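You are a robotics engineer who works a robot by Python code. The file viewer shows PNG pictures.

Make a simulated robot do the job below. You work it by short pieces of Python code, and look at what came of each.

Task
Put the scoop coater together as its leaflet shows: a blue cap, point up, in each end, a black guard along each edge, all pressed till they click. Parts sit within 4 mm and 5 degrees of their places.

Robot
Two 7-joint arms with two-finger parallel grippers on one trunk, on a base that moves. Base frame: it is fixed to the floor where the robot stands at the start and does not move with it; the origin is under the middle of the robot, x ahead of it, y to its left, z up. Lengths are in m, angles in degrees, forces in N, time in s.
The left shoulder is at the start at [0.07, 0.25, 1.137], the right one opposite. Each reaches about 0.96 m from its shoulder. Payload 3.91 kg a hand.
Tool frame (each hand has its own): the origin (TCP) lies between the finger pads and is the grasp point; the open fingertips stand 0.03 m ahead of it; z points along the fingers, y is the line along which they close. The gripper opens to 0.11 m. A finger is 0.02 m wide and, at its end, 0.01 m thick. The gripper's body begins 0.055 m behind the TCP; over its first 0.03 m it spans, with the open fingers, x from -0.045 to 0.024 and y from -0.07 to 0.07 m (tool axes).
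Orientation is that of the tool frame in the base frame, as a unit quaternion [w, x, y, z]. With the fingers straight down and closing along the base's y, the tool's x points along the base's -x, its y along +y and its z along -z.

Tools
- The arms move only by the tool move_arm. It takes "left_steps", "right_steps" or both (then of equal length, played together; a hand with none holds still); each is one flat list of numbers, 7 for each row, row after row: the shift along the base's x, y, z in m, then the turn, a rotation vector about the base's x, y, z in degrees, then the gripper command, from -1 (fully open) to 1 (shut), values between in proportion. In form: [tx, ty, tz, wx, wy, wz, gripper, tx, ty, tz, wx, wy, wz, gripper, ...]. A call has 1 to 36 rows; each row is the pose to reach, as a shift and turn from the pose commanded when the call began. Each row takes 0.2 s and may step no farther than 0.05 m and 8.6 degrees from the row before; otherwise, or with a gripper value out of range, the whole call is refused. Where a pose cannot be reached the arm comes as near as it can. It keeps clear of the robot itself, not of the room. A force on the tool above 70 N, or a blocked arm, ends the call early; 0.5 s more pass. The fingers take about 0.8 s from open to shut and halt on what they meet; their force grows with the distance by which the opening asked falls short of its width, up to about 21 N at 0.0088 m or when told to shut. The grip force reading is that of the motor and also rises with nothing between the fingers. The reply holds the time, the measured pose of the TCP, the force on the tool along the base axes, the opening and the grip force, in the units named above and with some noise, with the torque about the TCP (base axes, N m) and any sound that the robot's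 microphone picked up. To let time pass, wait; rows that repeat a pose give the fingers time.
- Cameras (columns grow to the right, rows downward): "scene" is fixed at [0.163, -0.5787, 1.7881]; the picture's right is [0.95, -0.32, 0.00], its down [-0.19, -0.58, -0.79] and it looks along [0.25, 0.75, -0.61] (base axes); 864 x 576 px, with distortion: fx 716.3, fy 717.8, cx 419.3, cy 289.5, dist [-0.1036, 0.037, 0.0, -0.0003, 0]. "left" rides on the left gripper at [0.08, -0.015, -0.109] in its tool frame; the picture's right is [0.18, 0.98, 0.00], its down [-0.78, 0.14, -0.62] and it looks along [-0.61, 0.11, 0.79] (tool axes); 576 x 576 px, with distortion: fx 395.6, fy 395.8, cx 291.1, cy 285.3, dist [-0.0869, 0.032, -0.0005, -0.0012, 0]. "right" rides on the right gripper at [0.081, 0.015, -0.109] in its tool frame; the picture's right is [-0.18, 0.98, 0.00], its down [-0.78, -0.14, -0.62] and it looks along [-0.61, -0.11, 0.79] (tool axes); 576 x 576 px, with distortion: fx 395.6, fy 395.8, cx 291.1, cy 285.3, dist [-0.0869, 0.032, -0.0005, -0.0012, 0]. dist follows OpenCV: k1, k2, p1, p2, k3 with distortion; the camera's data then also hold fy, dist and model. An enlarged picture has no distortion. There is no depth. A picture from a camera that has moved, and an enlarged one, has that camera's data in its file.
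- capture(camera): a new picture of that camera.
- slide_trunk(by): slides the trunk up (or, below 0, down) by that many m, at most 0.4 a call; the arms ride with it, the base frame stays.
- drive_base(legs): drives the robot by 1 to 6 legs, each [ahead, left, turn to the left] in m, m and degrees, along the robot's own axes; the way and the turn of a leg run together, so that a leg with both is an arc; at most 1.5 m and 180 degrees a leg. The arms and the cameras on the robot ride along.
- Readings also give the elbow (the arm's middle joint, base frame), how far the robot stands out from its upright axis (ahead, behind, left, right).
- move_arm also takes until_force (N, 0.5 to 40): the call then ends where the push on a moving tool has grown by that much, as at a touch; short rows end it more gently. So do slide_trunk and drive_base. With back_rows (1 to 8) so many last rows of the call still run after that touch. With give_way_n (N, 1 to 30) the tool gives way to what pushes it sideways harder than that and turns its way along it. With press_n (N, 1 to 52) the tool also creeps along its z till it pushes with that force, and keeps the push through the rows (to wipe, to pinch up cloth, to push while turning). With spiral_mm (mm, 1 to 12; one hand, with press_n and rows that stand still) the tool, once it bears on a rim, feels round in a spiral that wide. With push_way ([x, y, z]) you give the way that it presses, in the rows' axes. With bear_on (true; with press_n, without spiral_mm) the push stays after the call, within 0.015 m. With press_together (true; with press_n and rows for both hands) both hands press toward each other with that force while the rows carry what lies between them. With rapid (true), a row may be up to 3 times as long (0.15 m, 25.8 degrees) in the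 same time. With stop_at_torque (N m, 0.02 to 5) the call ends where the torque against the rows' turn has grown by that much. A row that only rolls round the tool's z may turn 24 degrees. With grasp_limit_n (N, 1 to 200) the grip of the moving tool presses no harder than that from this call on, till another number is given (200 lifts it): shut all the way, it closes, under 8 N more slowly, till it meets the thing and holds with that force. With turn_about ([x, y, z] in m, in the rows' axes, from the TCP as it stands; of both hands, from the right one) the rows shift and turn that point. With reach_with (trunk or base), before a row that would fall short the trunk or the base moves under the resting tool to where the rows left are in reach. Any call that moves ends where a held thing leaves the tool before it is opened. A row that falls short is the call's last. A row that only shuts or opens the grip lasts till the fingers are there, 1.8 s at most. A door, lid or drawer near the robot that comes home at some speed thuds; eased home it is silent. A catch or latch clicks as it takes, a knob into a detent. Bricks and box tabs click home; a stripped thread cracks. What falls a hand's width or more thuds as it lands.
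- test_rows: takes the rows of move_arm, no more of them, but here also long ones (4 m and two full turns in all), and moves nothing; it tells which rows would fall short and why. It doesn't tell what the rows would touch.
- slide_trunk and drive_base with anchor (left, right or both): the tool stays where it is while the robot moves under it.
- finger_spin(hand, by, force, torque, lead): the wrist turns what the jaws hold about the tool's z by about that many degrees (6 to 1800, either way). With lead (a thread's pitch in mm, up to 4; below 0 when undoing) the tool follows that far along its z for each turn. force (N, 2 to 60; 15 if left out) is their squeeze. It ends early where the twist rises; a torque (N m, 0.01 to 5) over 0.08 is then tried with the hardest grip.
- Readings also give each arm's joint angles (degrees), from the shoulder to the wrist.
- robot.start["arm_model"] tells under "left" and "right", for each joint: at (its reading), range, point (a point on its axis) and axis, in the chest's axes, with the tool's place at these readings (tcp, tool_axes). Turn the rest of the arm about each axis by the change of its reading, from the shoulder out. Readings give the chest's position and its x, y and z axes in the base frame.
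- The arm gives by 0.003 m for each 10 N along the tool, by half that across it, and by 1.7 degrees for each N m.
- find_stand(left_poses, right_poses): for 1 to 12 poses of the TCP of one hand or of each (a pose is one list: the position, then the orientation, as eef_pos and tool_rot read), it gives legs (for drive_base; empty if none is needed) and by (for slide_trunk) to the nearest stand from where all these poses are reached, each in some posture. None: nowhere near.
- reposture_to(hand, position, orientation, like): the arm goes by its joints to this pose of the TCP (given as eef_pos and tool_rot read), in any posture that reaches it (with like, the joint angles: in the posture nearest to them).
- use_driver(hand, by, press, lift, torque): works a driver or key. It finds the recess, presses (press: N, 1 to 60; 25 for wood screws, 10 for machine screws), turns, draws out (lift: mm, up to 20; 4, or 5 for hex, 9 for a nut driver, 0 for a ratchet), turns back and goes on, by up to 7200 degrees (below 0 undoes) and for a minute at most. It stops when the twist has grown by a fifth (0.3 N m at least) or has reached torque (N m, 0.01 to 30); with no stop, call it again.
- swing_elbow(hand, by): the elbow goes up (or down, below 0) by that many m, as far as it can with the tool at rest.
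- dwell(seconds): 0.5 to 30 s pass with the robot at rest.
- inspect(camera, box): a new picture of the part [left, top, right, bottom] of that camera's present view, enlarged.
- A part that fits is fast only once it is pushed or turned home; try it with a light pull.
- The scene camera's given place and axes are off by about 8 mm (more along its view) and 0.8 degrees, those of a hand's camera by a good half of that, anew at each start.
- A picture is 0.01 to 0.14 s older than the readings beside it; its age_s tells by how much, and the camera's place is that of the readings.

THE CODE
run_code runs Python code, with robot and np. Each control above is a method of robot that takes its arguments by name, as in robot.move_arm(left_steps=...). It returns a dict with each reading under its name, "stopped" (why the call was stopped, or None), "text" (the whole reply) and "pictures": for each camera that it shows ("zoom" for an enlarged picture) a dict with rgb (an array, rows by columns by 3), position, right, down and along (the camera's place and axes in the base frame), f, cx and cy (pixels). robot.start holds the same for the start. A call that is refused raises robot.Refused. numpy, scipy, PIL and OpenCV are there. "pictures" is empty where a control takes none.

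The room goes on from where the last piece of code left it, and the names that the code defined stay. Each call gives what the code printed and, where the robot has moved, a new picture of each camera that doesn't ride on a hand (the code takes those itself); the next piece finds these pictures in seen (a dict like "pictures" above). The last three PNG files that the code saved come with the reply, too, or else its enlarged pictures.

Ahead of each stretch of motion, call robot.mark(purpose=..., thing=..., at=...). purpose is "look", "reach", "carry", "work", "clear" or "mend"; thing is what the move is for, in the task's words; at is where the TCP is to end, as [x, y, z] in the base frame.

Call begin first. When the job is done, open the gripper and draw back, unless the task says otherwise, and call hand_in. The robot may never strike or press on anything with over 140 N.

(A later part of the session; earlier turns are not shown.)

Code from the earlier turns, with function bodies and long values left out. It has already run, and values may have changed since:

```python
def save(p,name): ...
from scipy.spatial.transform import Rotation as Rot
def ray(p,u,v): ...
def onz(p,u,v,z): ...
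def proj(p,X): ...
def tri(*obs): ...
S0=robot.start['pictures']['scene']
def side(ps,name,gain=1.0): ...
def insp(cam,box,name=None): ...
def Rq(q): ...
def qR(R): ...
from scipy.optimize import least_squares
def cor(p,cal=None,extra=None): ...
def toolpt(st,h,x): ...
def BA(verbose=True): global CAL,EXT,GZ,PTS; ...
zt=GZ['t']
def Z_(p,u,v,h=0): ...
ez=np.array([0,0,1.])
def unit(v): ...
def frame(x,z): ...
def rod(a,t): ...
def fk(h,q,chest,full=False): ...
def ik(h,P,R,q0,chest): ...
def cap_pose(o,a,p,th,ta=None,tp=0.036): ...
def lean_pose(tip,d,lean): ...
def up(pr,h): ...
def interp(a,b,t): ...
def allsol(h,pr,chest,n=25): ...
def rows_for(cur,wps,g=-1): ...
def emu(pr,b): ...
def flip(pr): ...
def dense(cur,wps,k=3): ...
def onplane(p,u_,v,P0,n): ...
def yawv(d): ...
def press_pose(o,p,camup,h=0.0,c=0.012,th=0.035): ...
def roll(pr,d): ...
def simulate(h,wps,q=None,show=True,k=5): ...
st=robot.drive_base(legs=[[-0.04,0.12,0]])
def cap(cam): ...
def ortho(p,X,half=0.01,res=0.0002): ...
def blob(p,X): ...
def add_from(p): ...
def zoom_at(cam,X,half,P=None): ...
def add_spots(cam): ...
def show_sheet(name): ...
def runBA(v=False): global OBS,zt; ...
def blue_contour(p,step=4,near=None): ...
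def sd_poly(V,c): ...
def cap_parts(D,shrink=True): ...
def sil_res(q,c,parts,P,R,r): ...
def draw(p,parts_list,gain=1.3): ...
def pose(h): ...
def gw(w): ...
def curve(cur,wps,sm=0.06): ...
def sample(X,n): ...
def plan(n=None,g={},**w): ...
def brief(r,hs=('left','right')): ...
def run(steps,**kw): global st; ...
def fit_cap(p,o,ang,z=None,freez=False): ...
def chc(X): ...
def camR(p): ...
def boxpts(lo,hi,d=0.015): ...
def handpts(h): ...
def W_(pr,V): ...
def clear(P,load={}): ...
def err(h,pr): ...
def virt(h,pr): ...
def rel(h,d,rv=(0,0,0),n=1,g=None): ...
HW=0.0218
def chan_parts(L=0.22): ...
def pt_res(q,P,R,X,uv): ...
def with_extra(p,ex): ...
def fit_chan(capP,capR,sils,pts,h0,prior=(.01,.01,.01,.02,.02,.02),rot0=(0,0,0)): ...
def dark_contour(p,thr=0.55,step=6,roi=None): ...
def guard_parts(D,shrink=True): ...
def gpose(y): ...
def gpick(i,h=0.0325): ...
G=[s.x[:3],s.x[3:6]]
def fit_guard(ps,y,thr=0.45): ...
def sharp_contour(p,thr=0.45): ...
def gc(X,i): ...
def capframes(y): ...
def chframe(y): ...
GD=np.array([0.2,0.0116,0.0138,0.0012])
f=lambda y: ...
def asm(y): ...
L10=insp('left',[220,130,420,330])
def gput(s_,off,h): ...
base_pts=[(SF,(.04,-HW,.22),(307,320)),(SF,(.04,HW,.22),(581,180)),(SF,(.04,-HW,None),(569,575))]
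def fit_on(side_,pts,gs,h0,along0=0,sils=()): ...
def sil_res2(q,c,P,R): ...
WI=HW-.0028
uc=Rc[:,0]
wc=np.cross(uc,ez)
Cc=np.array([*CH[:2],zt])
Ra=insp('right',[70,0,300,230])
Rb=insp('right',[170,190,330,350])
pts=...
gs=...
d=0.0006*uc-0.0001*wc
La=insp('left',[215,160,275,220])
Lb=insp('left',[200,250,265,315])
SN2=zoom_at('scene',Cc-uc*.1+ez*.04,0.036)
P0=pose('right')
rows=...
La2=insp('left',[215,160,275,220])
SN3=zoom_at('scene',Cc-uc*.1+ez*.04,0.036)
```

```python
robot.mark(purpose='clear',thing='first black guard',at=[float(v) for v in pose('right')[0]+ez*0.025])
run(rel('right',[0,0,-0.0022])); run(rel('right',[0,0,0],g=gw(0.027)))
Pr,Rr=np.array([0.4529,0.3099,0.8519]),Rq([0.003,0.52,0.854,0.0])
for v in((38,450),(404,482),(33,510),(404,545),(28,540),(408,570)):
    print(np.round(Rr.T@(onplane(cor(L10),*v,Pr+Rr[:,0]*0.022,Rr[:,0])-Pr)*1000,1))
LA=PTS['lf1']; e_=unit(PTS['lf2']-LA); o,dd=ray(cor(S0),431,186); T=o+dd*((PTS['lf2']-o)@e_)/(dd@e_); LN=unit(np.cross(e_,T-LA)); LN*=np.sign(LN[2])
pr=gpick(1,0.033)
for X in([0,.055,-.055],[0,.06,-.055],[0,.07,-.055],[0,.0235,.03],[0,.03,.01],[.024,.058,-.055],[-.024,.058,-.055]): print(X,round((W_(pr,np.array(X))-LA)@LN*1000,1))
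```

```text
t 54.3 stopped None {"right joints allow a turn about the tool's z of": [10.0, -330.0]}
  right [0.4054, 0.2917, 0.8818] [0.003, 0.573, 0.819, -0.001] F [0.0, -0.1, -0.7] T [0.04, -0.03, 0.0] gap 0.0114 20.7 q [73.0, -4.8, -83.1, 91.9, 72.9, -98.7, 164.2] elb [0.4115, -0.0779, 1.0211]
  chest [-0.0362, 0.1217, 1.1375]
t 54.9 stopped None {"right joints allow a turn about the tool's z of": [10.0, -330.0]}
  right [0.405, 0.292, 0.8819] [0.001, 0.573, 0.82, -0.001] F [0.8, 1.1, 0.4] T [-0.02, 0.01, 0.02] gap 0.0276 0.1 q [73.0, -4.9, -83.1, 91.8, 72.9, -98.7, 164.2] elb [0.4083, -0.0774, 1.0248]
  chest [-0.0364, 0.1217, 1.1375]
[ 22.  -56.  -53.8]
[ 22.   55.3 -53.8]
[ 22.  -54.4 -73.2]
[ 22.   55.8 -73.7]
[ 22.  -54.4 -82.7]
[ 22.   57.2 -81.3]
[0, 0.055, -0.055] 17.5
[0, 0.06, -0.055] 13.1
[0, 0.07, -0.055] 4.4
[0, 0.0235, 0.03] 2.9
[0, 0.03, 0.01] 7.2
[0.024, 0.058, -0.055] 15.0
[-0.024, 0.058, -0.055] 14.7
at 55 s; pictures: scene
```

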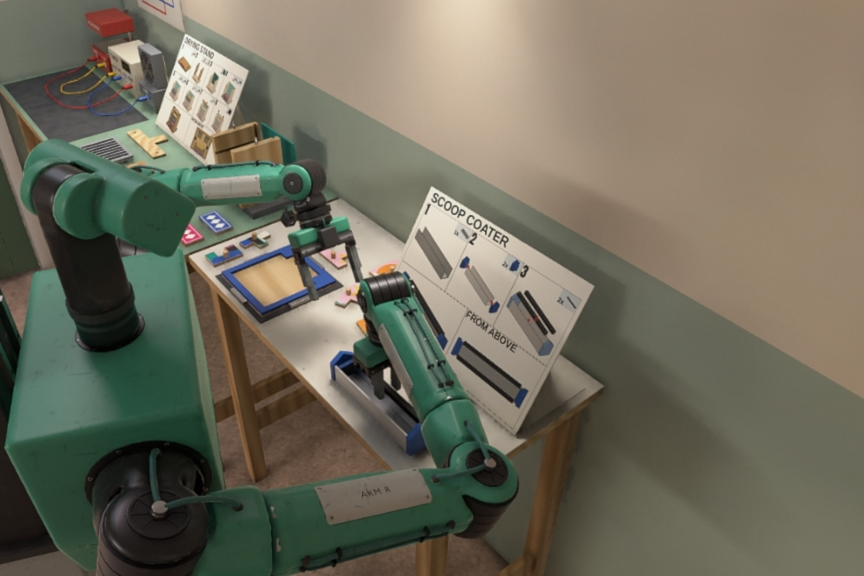

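```python
tg=up(gpick(1,0.033),0.021)
steps,P=plan(n=7,right=[up(pose('right'),.028),up(tg,.03),tg])
rows=np.array(steps['right_steps']).reshape(-1,7); rows[:,6]=[gw(v) for v in(.027,.027,.027,.021,.021,.021,.021)]; steps=dict(right_steps=[float(v) for v in rows.ravel()])
for p in P['right']: print(np.round([(p[0]-pose('right')[0])@wc*1000,(p[0][2]-zt-.03)*1000],1))
t=robot.test_rows(**steps)['text']; print(t)
if t.startswith('every'):
    robot.mark(purpose='reach',thing='second black guard',at=[float(v) for v in gpick(1,.033)[0]])
    run(steps); print(err('right',tg))
    R12=cap('right'); L12=insp('left',[270,140,430,300]); side([L12,R12],'a.png',1.3)
    Ra=insp('right',[170,0,370,200]); Rb=insp('right',[230,200,370,340]); y=fit_guard([Ra],G[1],0.42); side([draw(p,[(guard_parts(GD,False),*gpose(G[1]))]) for p in(Ra,Rb)],'b.png')
    SF=zoom_at('scene',Cc+uc*.11+ez*.03,0.036); SN=zoom_at('scene',Cc-uc*.11+ez*.03,0.036); side([SF,SN],'c.png',1.4)
```

```text
[ 0.1 42. ]
[ 6.1 59.4]
[35.8 59.2]
[67.6 56.7]
[96.5 51.5]
[101.3  32. ]
[101.4  24. ]
every row is in reach
t 56.7 stopped None {"right joints allow a turn about the tool's z of": [30.0, -320.0]}
  right [0.502, 0.3202, 0.8705] [0.0, 0.565, 0.825, 0.0] F [0.1, 1.0, -0.3] T [0.01, 0.02, -0.04] gap 0.0214 0.0 q [75.2, -10.0, -82.2, 70.5, 72.6, -94.4, 147.6] elb [0.4079, -0.04, 1.0428]
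  chest [-0.0362, 0.1218, 1.1369]
(array([-0.6, -0.2, -1.3]), array([ 0.  ,  0.  , -0.01]))
along,across [1.7567 0.0603] yaw 0.04302158315596946 bias 0.48623469086747867
at 57 s; pictures: scene, a.png, b.png, c.png
```

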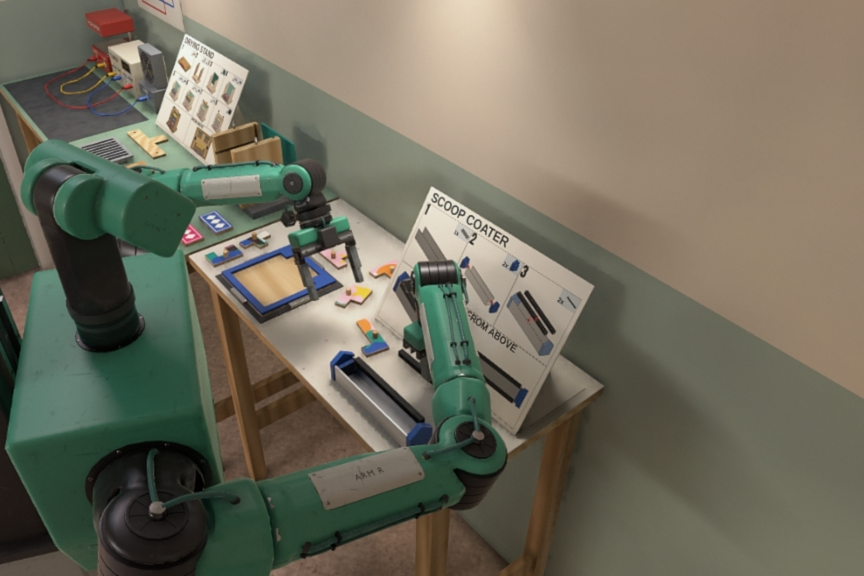

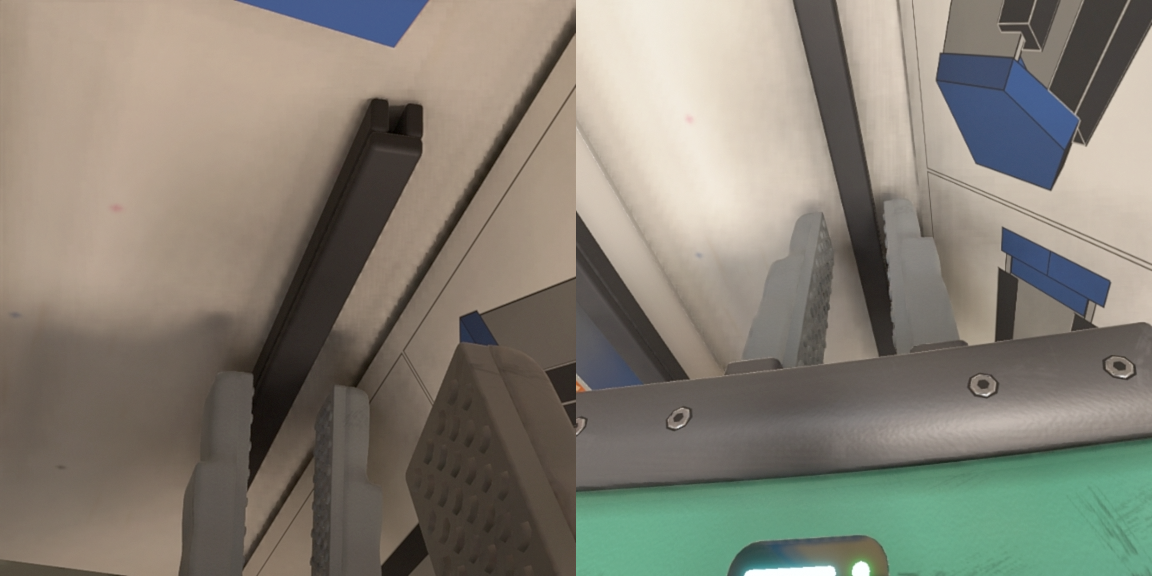

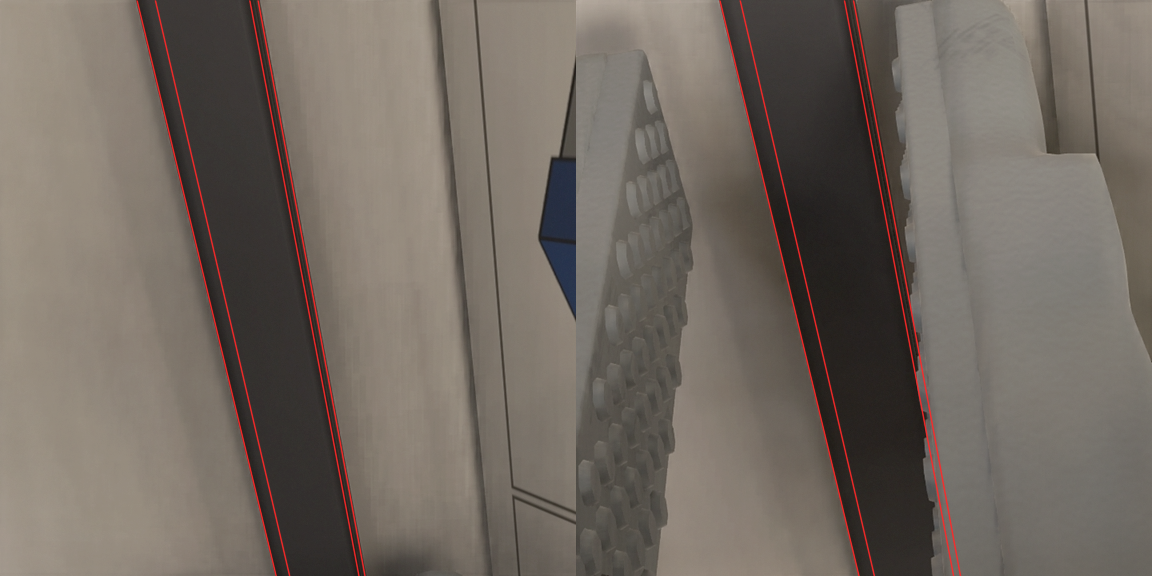

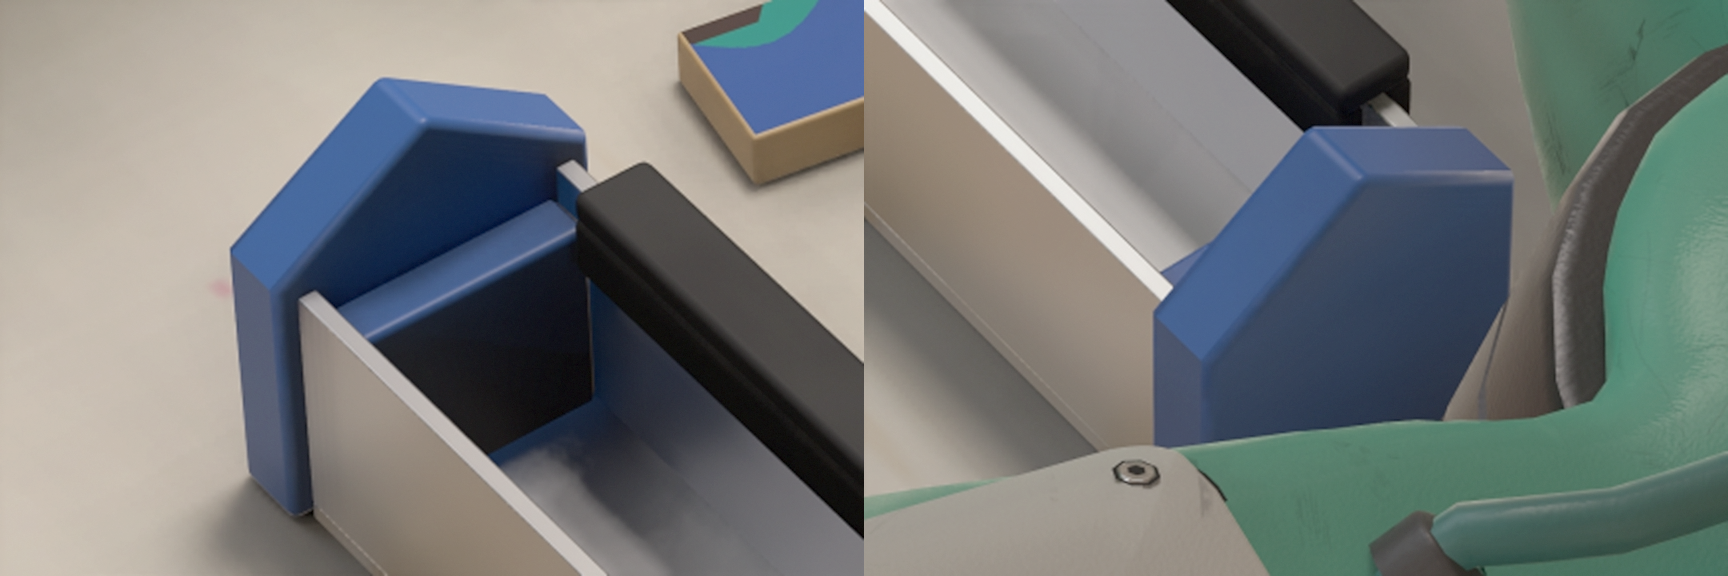

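```python
base_pts=[(SF,(.04,-HW,.22),(299,298)),(SF,(.04,HW,.22),(573,159)),(SF,(.04,-HW,None),(583,575)),(SN,(.04,-HW,None),(0,12)),(SN,(.04,-HW,None),(297,303)),(SN,(0,-HW,None),(0,218))]
x,gpz=fit_on(1,base_pts,[(SF,[(577,200),(600,181),(643,162),(863,366),(863,538),(578,268)]),(SN,[(304,0),(440,133),(545,62),(487,0),(546,110)])],-0.0095)
CH=x[6:9].copy(); Rc=rod(ez,CH[2]); uc=Rc[:,0]; wc=np.cross(uc,ez); Cc=np.array([*CH[:2],zt]); ref1=x[:3].copy()
robot.mark(purpose='reach',thing='second black guard',at=[float(v) for v in gpick(1,.033)[0]])
run(rel('right',[0.0004,0.0002,-0.0197],n=2)); Pa=pose('right')[0]; print(err('right',gpick(1,.033)))
if np.linalg.norm(st['right_wrist_force'])<3:
    run(rel('right',[0,0,0],g=1.)); off=gc((Pa+pose('right')[0])/2,1)/1000; print(off)
    if 0.008<st['right_finger_gap']<0.014:
        tg=gput(-1,off,0.0045)
        steps,P=plan(n=9,right=[up(pose('right'),.066),up(tg,.018),tg])
        for p in P['right']: print(np.round([(p[0]-tg[0])@wc*1000,(p[0][2]-zt-off[2])*1000],1))
        t=robot.test_rows(**steps)['text']; print(t)
        if t.startswith('every'):
            robot.mark(purpose='carry',thing='second black guard',at=[float(v) for v in tg[0]])
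            run(steps); print(err('right',tg))
            La=insp('left',[160,155,220,215]); Lb=insp('left',[185,245,260,320]); side([La,Lb],'a.png',1.6)
            Ra=insp('right',[170,0,400,230]); Rb=insp('right',[230,190,390,350]); side([Ra,Rb],'b.png',1.5)
            SF2=zoom_at('scene',Cc+uc*.11+ez*.03,0.036); SN2=zoom_at('scene',Cc-uc*.11+ez*.03,0.036); side([SF2,SN2],'c.png',1.6)
```

```text
along,w,h [ 0.14  0.46 -9.27] roll,pitch,yaw [ 0.12 -0.33  0.1 ] sd [0.75 0.54 0.9 ] [0.56 0.19 0.13] CH [0.3854 0.285 ] 110.37040554072013
[0. 0. 0. 0. 0. 0. 0. 0. 0. 0. 0. 0.]
[ 0.04  0.01 -0.01 -0.05  0.16 -0.01  0.06 -0.15 -0.21  0.1   0.01 -0.   -0.02  0.24 -0.06  0.27 -0.15  0.1   0.2 ]
t 57.6 stopped None {"right joints allow a turn about the tool's z of": [30.0, -320.0]}
  right [0.5026, 0.3212, 0.8521] [0.0, 0.565, 0.825, 0.002] F [-0.2, 0.9, 0.2] T [-0.01, -0.04, -0.04] gap 0.0214 0.0 q [73.6, -10.1, -83.1, 69.7, 71.3, -93.0, 147.0] elb [0.4038, -0.0398, 1.0259]
  chest [-0.0362, 0.1218, 1.1369]
(array([-0. ,  0.8,  1.3]), array([ 0.19, -0.13, -0.01]))
t 58.1 stopped None {"right joints allow a turn about the tool's z of": [30.0, -320.0]}
  right [0.5024, 0.321, 0.8513] [0.001, 0.561, 0.827, 0.0] F [0.9, -0.7, 0.5] T [0.1, 0.03, -0.03] gap 0.0115 21.0 q [73.6, -10.1, -83.2, 69.7, 71.3, -93.0, 146.5] elb [0.4055, -0.0417, 1.0315]
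  chest [-0.0361, 0.1218, 1.1368]
[ 0.0007 -0.0002  0.0339]
[142.6   7.7]
[142.6  32. ]
[137.8  59.4]
[111.4  64.9]
[79.1 64.2]
[46.7 63.5]
[15.4 61.8]
[ 1.7 50.9]
[ 0.  44.5]
every row is in reach
t 60.4 stopped None {"right joints allow a turn about the tool's z of": [0.0, -340.0]}
  right [0.3656, 0.2771, 0.8972] [-0.001, 0.57, 0.821, -0.001] F [0.5, 0.5, -0.2] T [0.0, -0.02, 0.0] gap 0.0114 21.1 q [72.7, -3.5, -82.2, 99.7, 74.1, -101.2, 170.1] elb [0.4122, -0.085, 1.0238]
  chest [-0.0364, 0.1216, 1.1371]
(array([-0.4, -1.5,  1. ]), array([-0.03,  0.16,  0.09]))
at 60 s; pictures: scene, a.png, b.png, c.png
```

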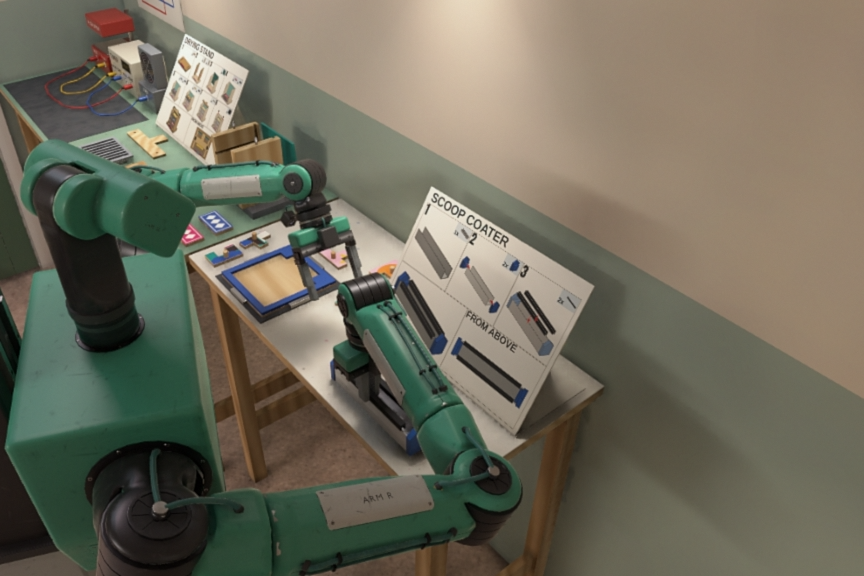

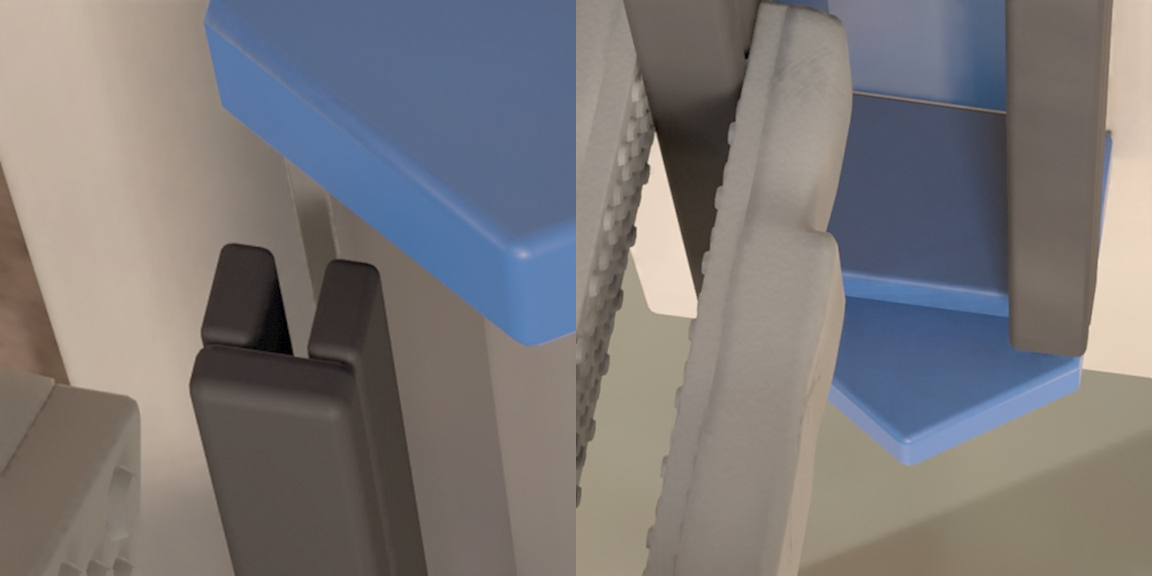

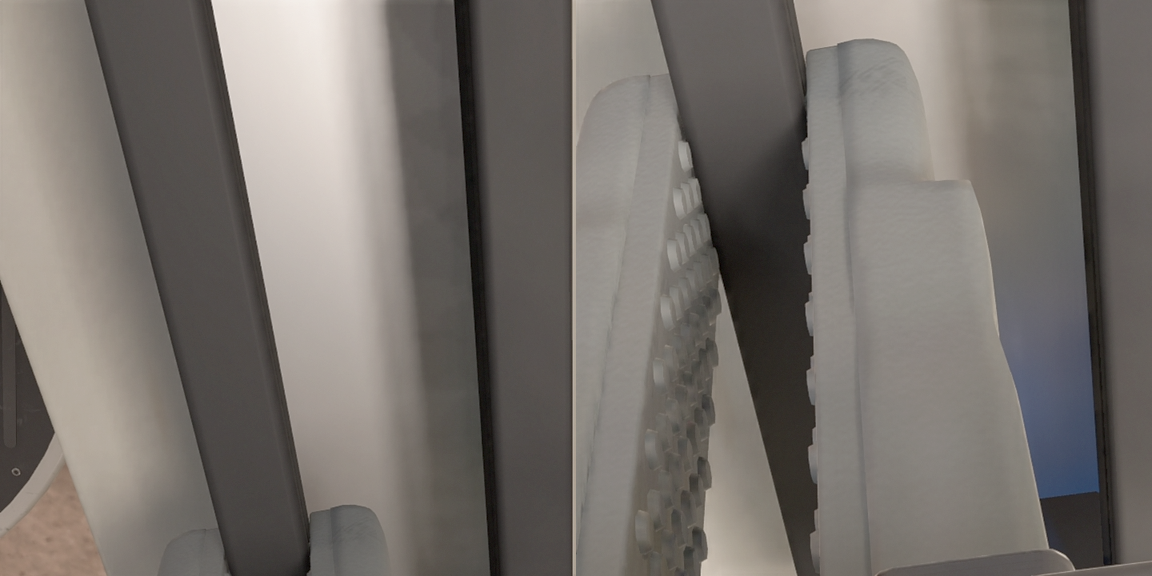

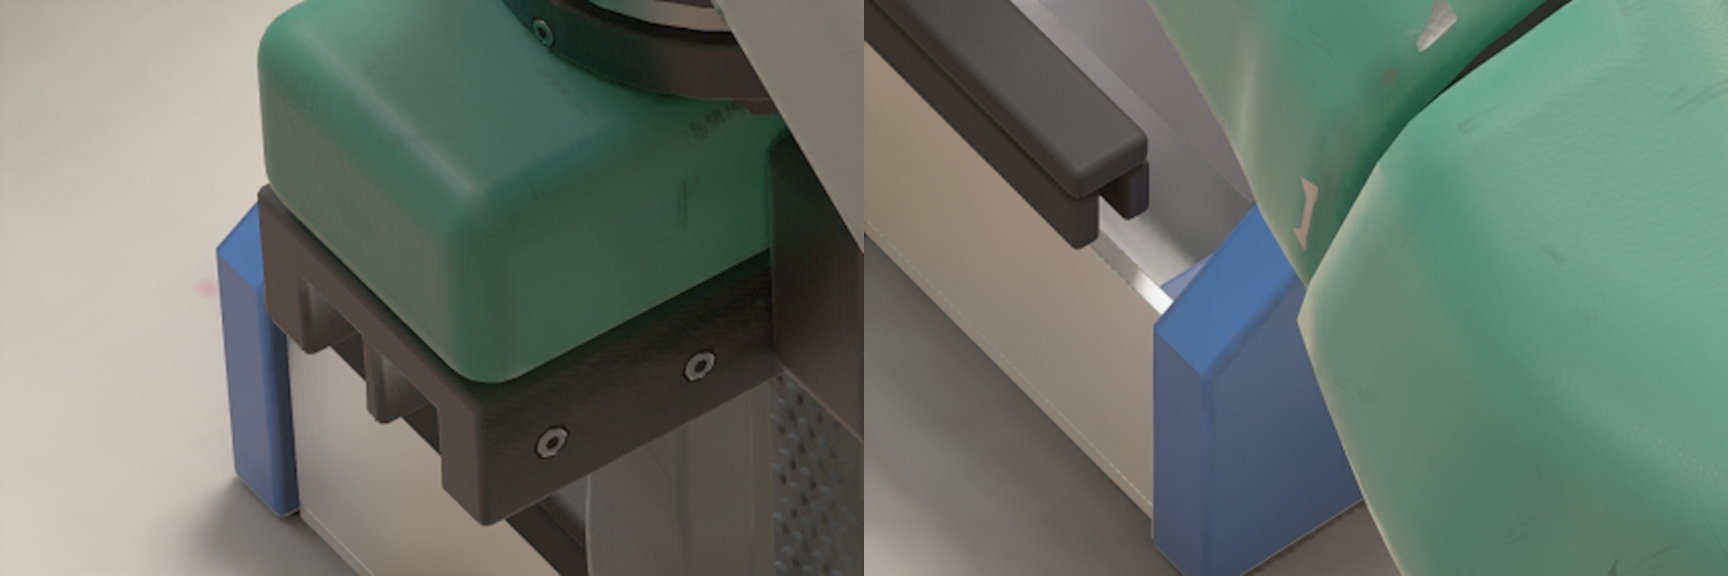

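```python
def fit_on2(pts,gs,g1s,h0,along0=0):
    def gp(x):
        R=rod(ez,x[8]); c=np.array([x[6],x[7],zt])
        return c+R@np.array([x[0],0.0204-x[1],0.04+x[2]]),R@Rot.from_rotvec(x[3:6]).as_matrix()
    x0=np.zeros(22); x0[0]=along0; x0[2]=h0; x0[6:9]=CH; x0[21]=-0.0095
    def f(x):
        Q=lambda p: cor(p,extra={'left':x[9:15],'right':x[15:21],'scene':np.zeros(6)}[p['cam']])
        r=[(x-x0)/np.array([.002,.005,.0015,.01,.01,.02,.01,.01,.05]+([.001]*3+[.004]*3)*2+[.0005])]
        for p,X,uv in pts: r.append(np.array(pt_res(Q(p),*chframe(x[6:9]),X,uv))/0.0002)
        for p,c in gs: r.append(sil_res2(Q(p),np.array(c,float),*gp(x))/0.0002)
        R=rod(ez,x[8])
        for p,c in g1s: r.append(sil_res2(Q(p),np.array(c,float),np.array([x[6],x[7],zt])+R@[0,-0.0204,0.04+x[21]],R)/0.0002)
        return np.concatenate(r)
    s=least_squares(f,x0,loss='soft_l1',x_scale=1e-3); sd=np.sqrt(np.diag(np.linalg.inv(s.jac.T@s.jac))); x=s.x
    print('along,w,h',np.round(x[:3]*1000,2),'roll,pitch,yaw',np.round(np.degrees(x[3:6]),2),'sd',np.round(sd[:3]*1000,2),np.round(np.degrees(sd[3:6]),2),'CH',x[6:8],np.degrees(x[8])); print(x[9:]); print(np.round(s.fun[22:]*.2,2))
    return x,gp(x)
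pts=base_pts+[(La,(.04,-HW,None),(285,160)),(La,(.04,-HW,None),(312,290)),(La,(.04,-WI,None),(327,195)),(La,(.04,-WI,None),(338,255)),(La,(.003,-WI,None),(484,322)),(La,(.003,-WI,None),(516,575)),
 (SN2,(.04,-HW,None),(228,248)),(SN2,(.04,-HW,None),(295,315)),(SN2,(0,-HW,None),(0,232)),(SN2,(0,-HW,None),(288,520))]
gs=[(La,[(191,385),(234,575),(246,244),(353,261),(381,285),(427,575),(214,275)]),(Lb,[(79,130),(122,298)]),(Ra,[(85,0),(225,550),(211,0),(309,510)]),(Rb,[(75,0),(217,575),(217,0)]),(SN2,[(0,40),(195,236),(216,249),(146,0),(283,135),(285,200),(268,219)]),(SF2,[(510,519),(568,575),(332,347)])]
g1s=[(Lb,[(429,10),(434,335),(474,353),(536,10)]),(Ra,[(453,0),(490,575),(572,0),(573,575)]),(Rb,[(492,0),(527,560)])]
x,gpz=fit_on2(pts,gs,g1s,0.005,-0.001)
```

```text
along,w,h [0.69 0.18 5.84] roll,pitch,yaw [-0.29 -0.13 -0.36] sd [0.37 0.14 0.27] [0.51 0.18 0.08] CH [0.3854 0.285 ] 110.37330362260963
[ 0.     -0.      0.0016  0.0022  0.0007 -0.0022  0.0003 -0.0011  0.0022  0.0007  0.0022 -0.0006 -0.0091]
[ 0.04  0.   -0.01 -0.05  0.15 -0.02  0.05 -0.16  0.01  0.11 -0.06 -0.07  0.07 -0.01  0.15  0.05 -0.13 -0.02 -0.12  0.2   0.01 -0.02  0.16  0.09
  0.32  0.12 -0.04  0.12 -0.1  -0.01  0.49  0.02  0.32  0.13  0.38  0.49  0.06  0.21  0.15  0.02 -0.07 -0.16 -0.33  0.36  0.06  0.05  0.03  0.21
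  0.24  0.09  0.19  0.22  0.08  0.1 ]
at 60 s; pictures: none, as the robot has not moved
```

```python
d=-0.0005*uc-0.0002*wc-ez*0.0043; rv=Rc@np.array([0,0.1,0.33]); P0=pose('right')
robot.mark(purpose='carry',thing='second black guard',at=[float(v) for v in P0[0]+d])
run(rel('right',d,rv,n=2)); print(err('right',P0))
La=insp('left',[160,155,220,215]); Lb=insp('left',[185,245,260,320]); side([La,Lb],'a.png',1.6)
Ra=insp('right',[170,0,400,230]); Rb=insp('right',[230,190,390,350]); side([Ra,Rb],'b.png',1.5)
SF2=zoom_at('scene',Cc+uc*.11+ez*.03,0.036); SN2=zoom_at('scene',Cc-uc*.11+ez*.03,0.036); side([SF2,SN2],'c.png',1.6)
```

```text
t 61.2 stopped None {"right joints allow a turn about the tool's z of": [0.0, -340.0]}
  right [0.3677, 0.2771, 0.8923] [-0.001, 0.57, 0.821, -0.001] F [0.6, 0.5, -0.7] T [-0.01, -0.02, 0.01] gap 0.0114 21.2 q [72.4, -3.3, -82.5, 99.7, 73.7, -100.8, 169.9] elb [0.413, -0.0851, 1.0213]
  chest [-0.0364, 0.1216, 1.1371]
(array([ 2.1,  0. , -4.9]), array([0., 0., 0.]))
at 61 s; pictures: scene, a.png, b.png, c.png
```

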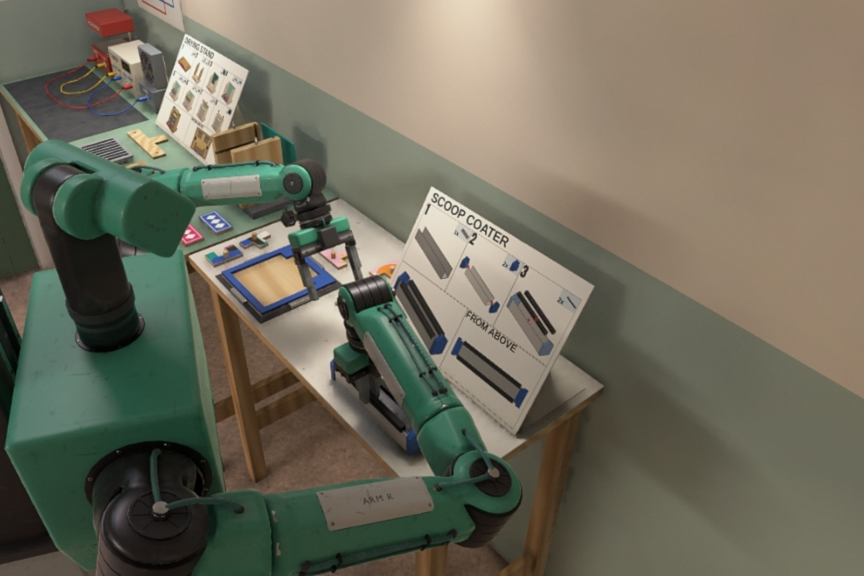

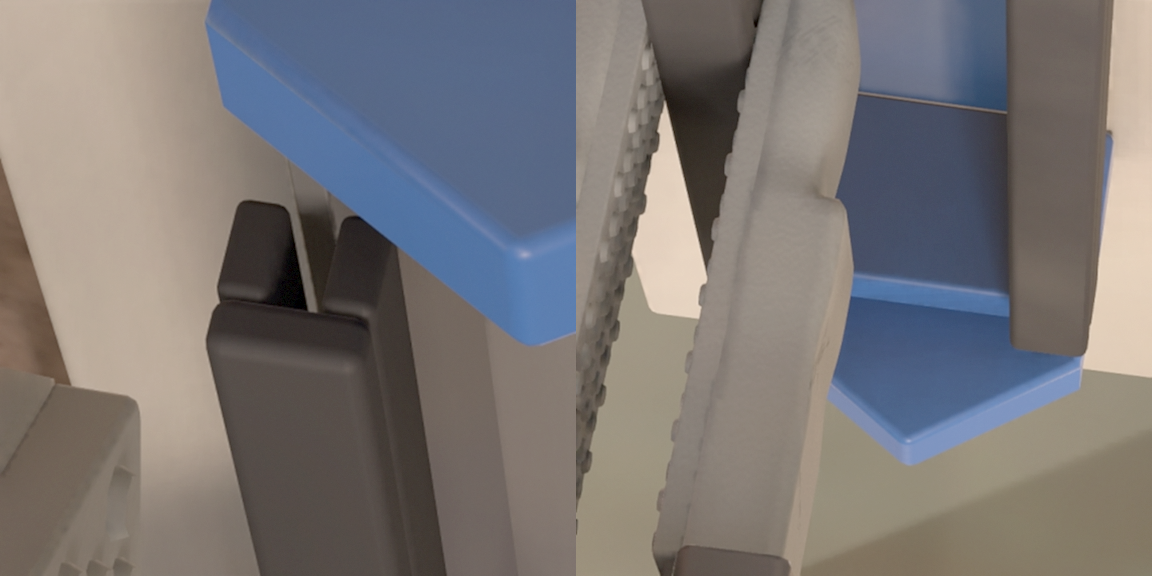

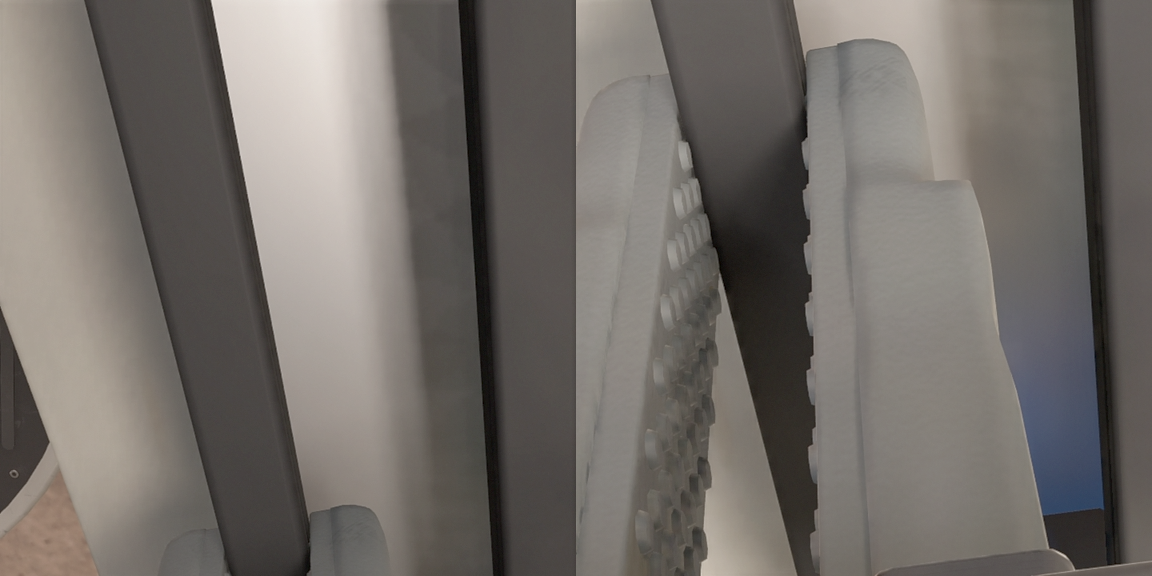

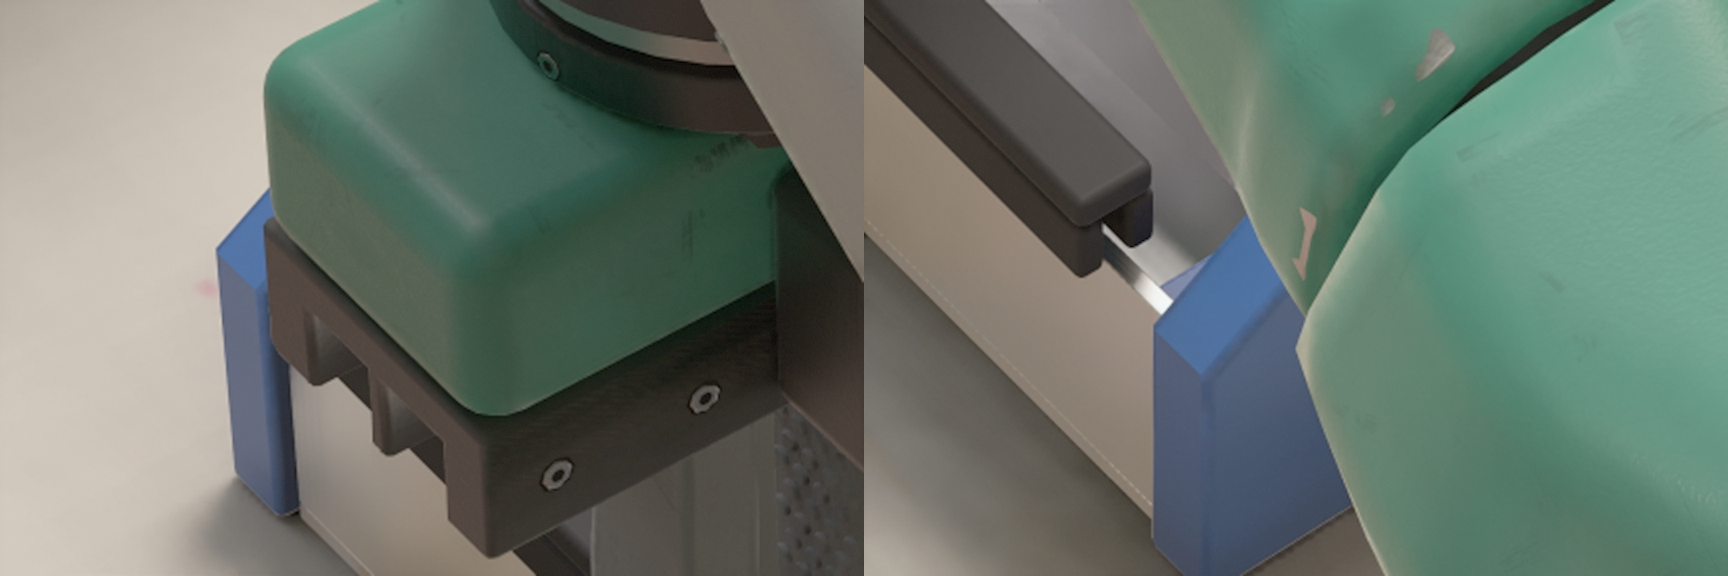

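```python
pts=base_pts+[(La,(.04,-HW,None),(286,160)),(La,(.04,-HW,None),(313,290)),(La,(.04,-WI,None),(328,195)),(La,(.003,-WI,None),(485,322)),(La,(.003,-WI,None),(517,575)),
 (SN2,(.04,-HW,None),(240,260)),(SN2,(.04,-HW,None),(295,315)),(SN2,(0,-HW,None),(0,232)),(SN2,(0,-HW,None),(288,520))]
gs=[(La,[(207,342),(260,575),(264,201),(353,216),(445,575),(232,228)]),(Lb,[(88,105),(132,273)]),(Ra,[(85,0),(225,550),(211,0),(309,510)]),(Rb,[(75,0),(217,575),(217,0)]),(SN2,[(0,63),(200,264),(220,277),(119,0),(286,163),(289,228),(272,247)]),(SF2,[(515,551),(541,575),(336,379)])]
g1s=[(Lb,[(430,10),(435,335),(475,353),(536,10)]),(Ra,[(459,0),(489,575)]),(Rb,[(496,0),(530,560)])]
x,gpz=fit_on2(pts,gs,g1s,0.001,0)
if abs(x[1])+abs(x[5])*0.1<0.0013 and abs(x[0])<0.0015:
    d=-0.6*(x[0]*uc+x[1]*wc); P0=pose('right'); rows=[]
    for dz in(-0.001,-0.004,-0.007,-0.010,-0.0125,-0.0145): rows+=[d[0],d[1],dz,0,0,-0.6*np.degrees(x[5]),1.]
    robot.mark(purpose='work',thing='second black guard onto the edge of the channel',at=[float(v) for v in P0[0]+d-ez*0.011])
    run(dict(right_steps=[float(v) for v in rows]),until_force=16); print(err('right',P0))
    La=insp('left',[160,155,220,215]); SN2=zoom_at('scene',Cc-uc*.11+ez*.03,0.036); side([La,SN2],'a.png',1.6)
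```

```text
along,w,h [0.07 0.16 1.02] roll,pitch,yaw [-0.51 -0.06 -0.28] sd [0.38 0.14 0.25] [0.59 0.18 0.09] CH [0.3854 0.285 ] 110.37249477365478
[ 0.0001 -0.      0.0007  0.0025  0.0006 -0.0016  0.0004 -0.0006  0.0008  0.0001  0.0023 -0.0046 -0.0093]
[ 0.05  0.01  0.   -0.05  0.15 -0.01  0.05 -0.16 -0.03  0.07 -0.1   0.08 -0.    0.14  0.05 -0.12 -0.02 -0.18  0.07  0.05 -0.04  0.09  0.14  0.34
 -0.12  0.18 -0.05  0.05  0.54  0.07  0.36  0.17  0.23  0.37  0.04  0.1   0.14  0.07 -0.04 -0.13 -0.31  0.45  0.07  0.05  0.04  0.13 -0.11  0.58
  0.03 -0.05]
t 62.6 stopped None {"right joints allow a turn about the tool's z of": [10.0, -340.0], 'heard': 'snap'}
  right [0.3653, 0.2769, 0.8828] [0.0, 0.57, 0.822, 0.0] F [1.0, -2.7, 12.9] T [0.02, 0.03, 0.03] gap 0.0114 21.0 q [71.6, -3.4, -83.4, 99.4, 72.7, -100.2, 169.6] elb [0.406, -0.0874, 1.0121]
  chest [-0.0372, 0.1199, 1.1383]
(array([-2.4, -0.2, -9.5]), array([ 0.03, -0.16,  0.07]))
at 63 s; pictures: scene, a.png
```

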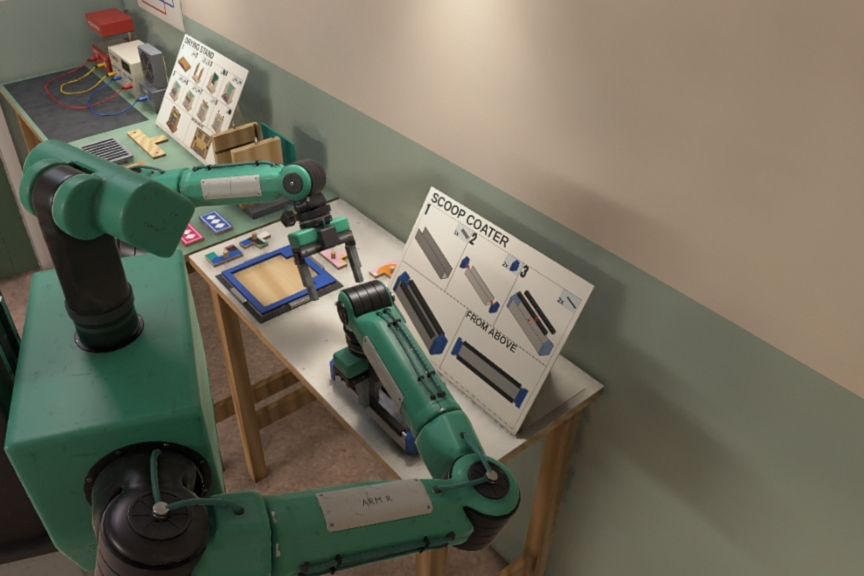

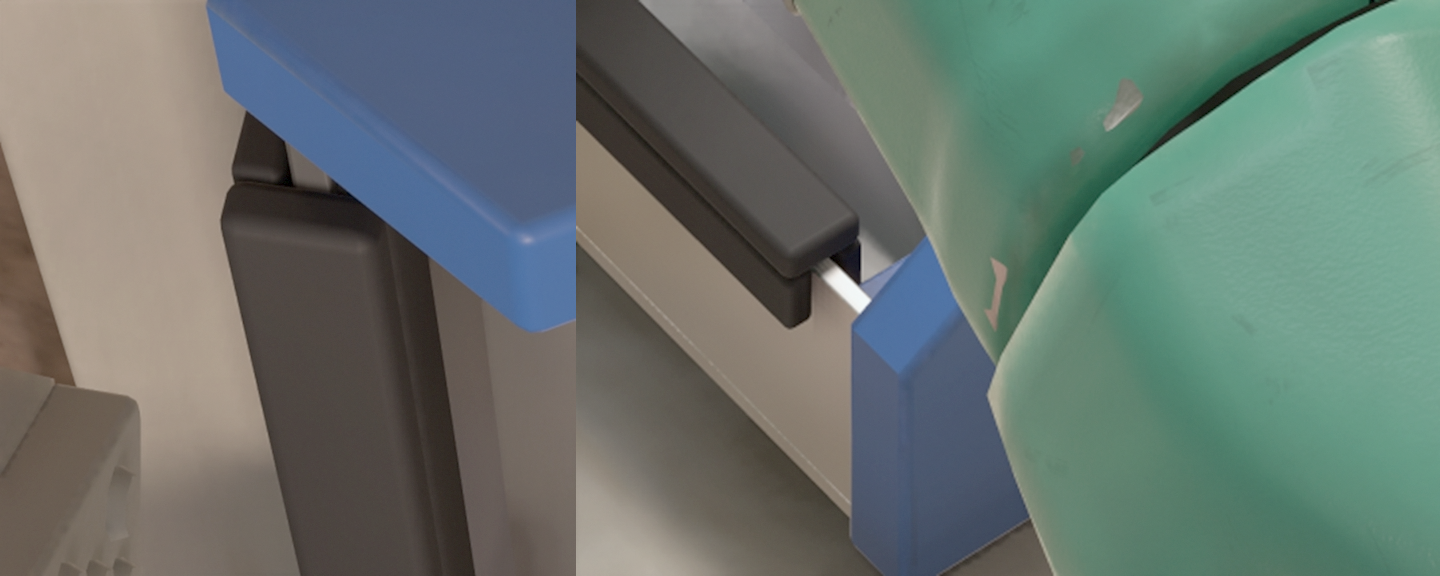

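```python
P0=pose('right')
robot.mark(purpose='work',thing='second black guard: try with a light pull',at=[float(v) for v in P0[0]+ez*0.002])
run(rel('right',[0,0,0.007],n=2)); print(err('right',P0))
La2=insp('left',[160,155,220,215]); SN3=zoom_at('scene',Cc-uc*.11+ez*.03,0.036); side([La2,SN3],'a.png',1.6)
```

```text
t 63.3 stopped None {"right joints allow a turn about the tool's z of": [10.0, -340.0]}
  right [0.3663, 0.2778, 0.8834] [0.0, 0.57, 0.821, -0.003] F [0.1, 0.3, -3.5] T [-0.04, 0.08, 0.0] gap 0.0114 21.1 q [71.6, -3.5, -83.2, 99.4, 73.0, -100.5, 169.7] elb [0.4069, -0.0871, 1.0155]
  chest [-0.036, 0.1231, 1.1371]
(array([1. , 0.9, 0.6]), array([-0.28,  0.2 , -0.07]))
at 63 s; pictures: scene, a.png
```

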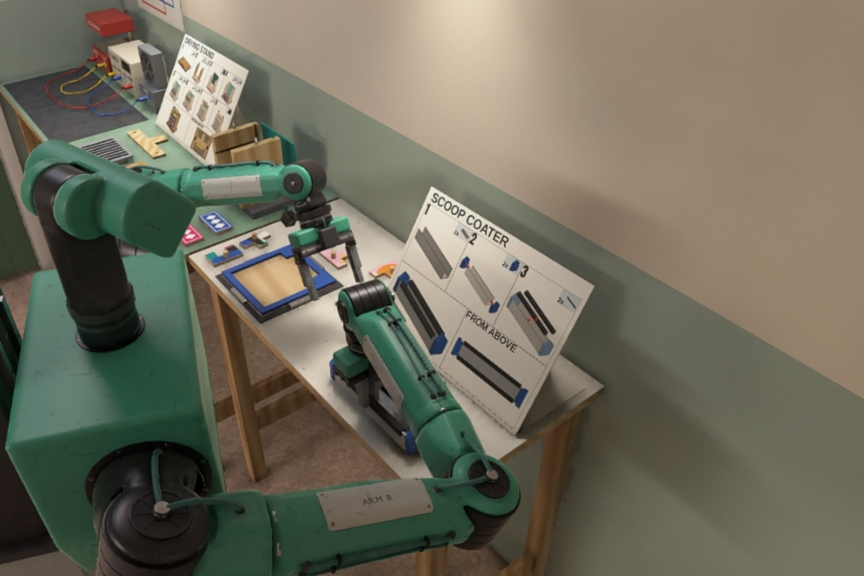

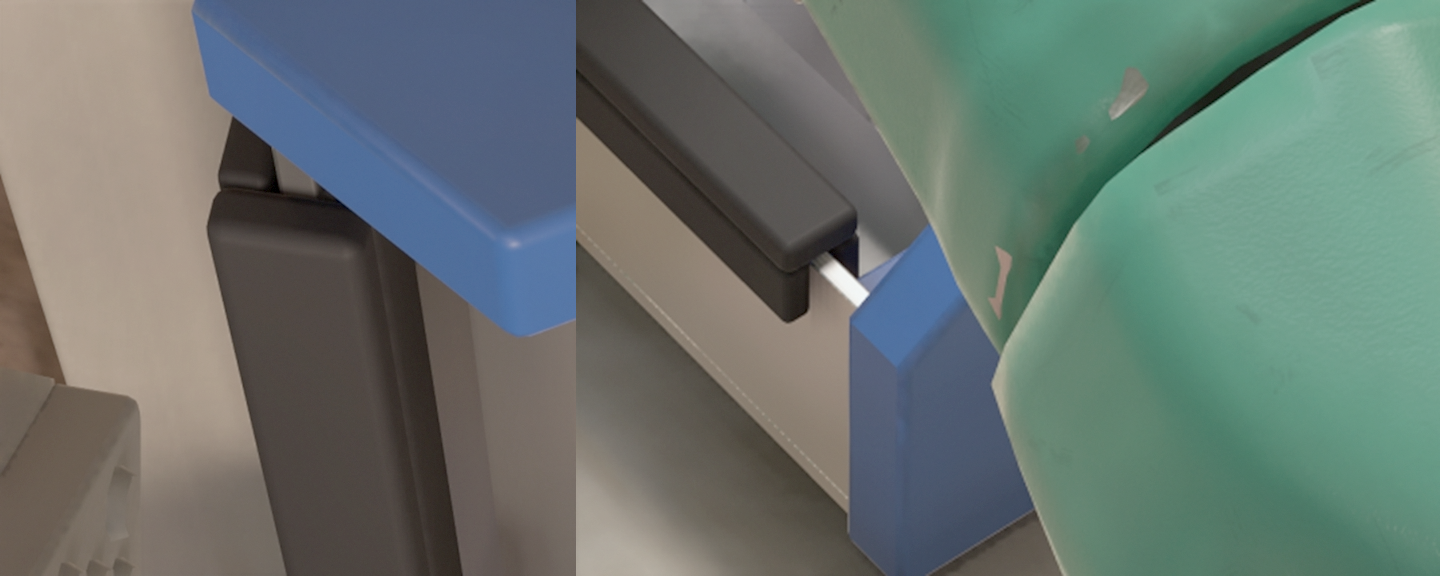

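```python
end=(np.array([0.47,0.235,zt+0.2]),pose('right')[1])
robot.mark(purpose='clear',thing='finished scoop coater',at=[float(v) for v in end[0]])
run(rel('right',[0,0,-0.0023])); run(rel('right',[0,0,0],g=gw(0.024)))
steps,P=plan(n=7,right=[up(pose('right'),.06),end])
rows=np.array(steps['right_steps']).reshape(-1,7); rows[:,6]=[gw(v) for v in(.024,.024,.04,.065,.09,.11,.11)]; steps=dict(right_steps=[float(v) for v in rows.ravel()])
t=robot.test_rows(**steps)['text']; print(t)
if t.startswith('every'):
    run(steps)
    SF=zoom_at('scene',Cc+uc*.11+ez*.03,0.036); SN=zoom_at('scene',Cc-uc*.11+ez*.03,0.036); side([SF,SN],'a.png',1.5)
    Lf=insp('left',[120,95,340,315]); Sx=zoom_at('scene',Cc+ez*.03,0.11); side([Lf,Sx],'b.png',1.3)
    Z1b=insp('scene',[200,180,600,440]); save(Z1b,'c.png')
```

```text
t 63.7 stopped None {"right joints allow a turn about the tool's z of": [10.0, -340.0]}
  right [0.3669, 0.2788, 0.8835] [0.0, 0.57, 0.822, -0.001] F [-1.0, 0.8, -0.4] T [0.04, 0.01, -0.01] gap 0.0114 20.4 q [71.5, -3.4, -83.2, 99.4, 72.8, -100.3, 169.5] elb [0.4102, -0.0878, 1.0147]
  chest [-0.0363, 0.123, 1.1374]
t 64.3 stopped None {"right joints allow a turn about the tool's z of": [10.0, -340.0]}
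  right [0.3668, 0.2786, 0.8838] [-0.001, 0.57, 0.822, -0.002] F [-0.3, 0.0, -0.1] T [0.02, -0.01, -0.01] gap 0.0245 0.0 q [71.5, -3.4, -83.2, 99.4, 72.8, -100.4, 169.5] elb [0.4102, -0.0878, 1.0147]
  chest [-0.0363, 0.1229, 1.1374]
every row is in reach
t 66.2 stopped None {"right joints allow a turn about the tool's z of": [10.0, -320.0]}
  right [0.4701, 0.2344, 1.0166] [0.001, 0.569, 0.822, -0.002] F [0.1, 1.1, 0.6] T [0.02, -0.03, 0.01] gap 0.1098 0.0 q [91.6, 3.1, -81.1, 90.3, 91.6, -99.1, 156.8] elb [0.4357, -0.1345, 1.1492]
  chest [-0.0368, 0.1227, 1.1361]
at 66 s; pictures: scene, a.png, b.png, c.png
```

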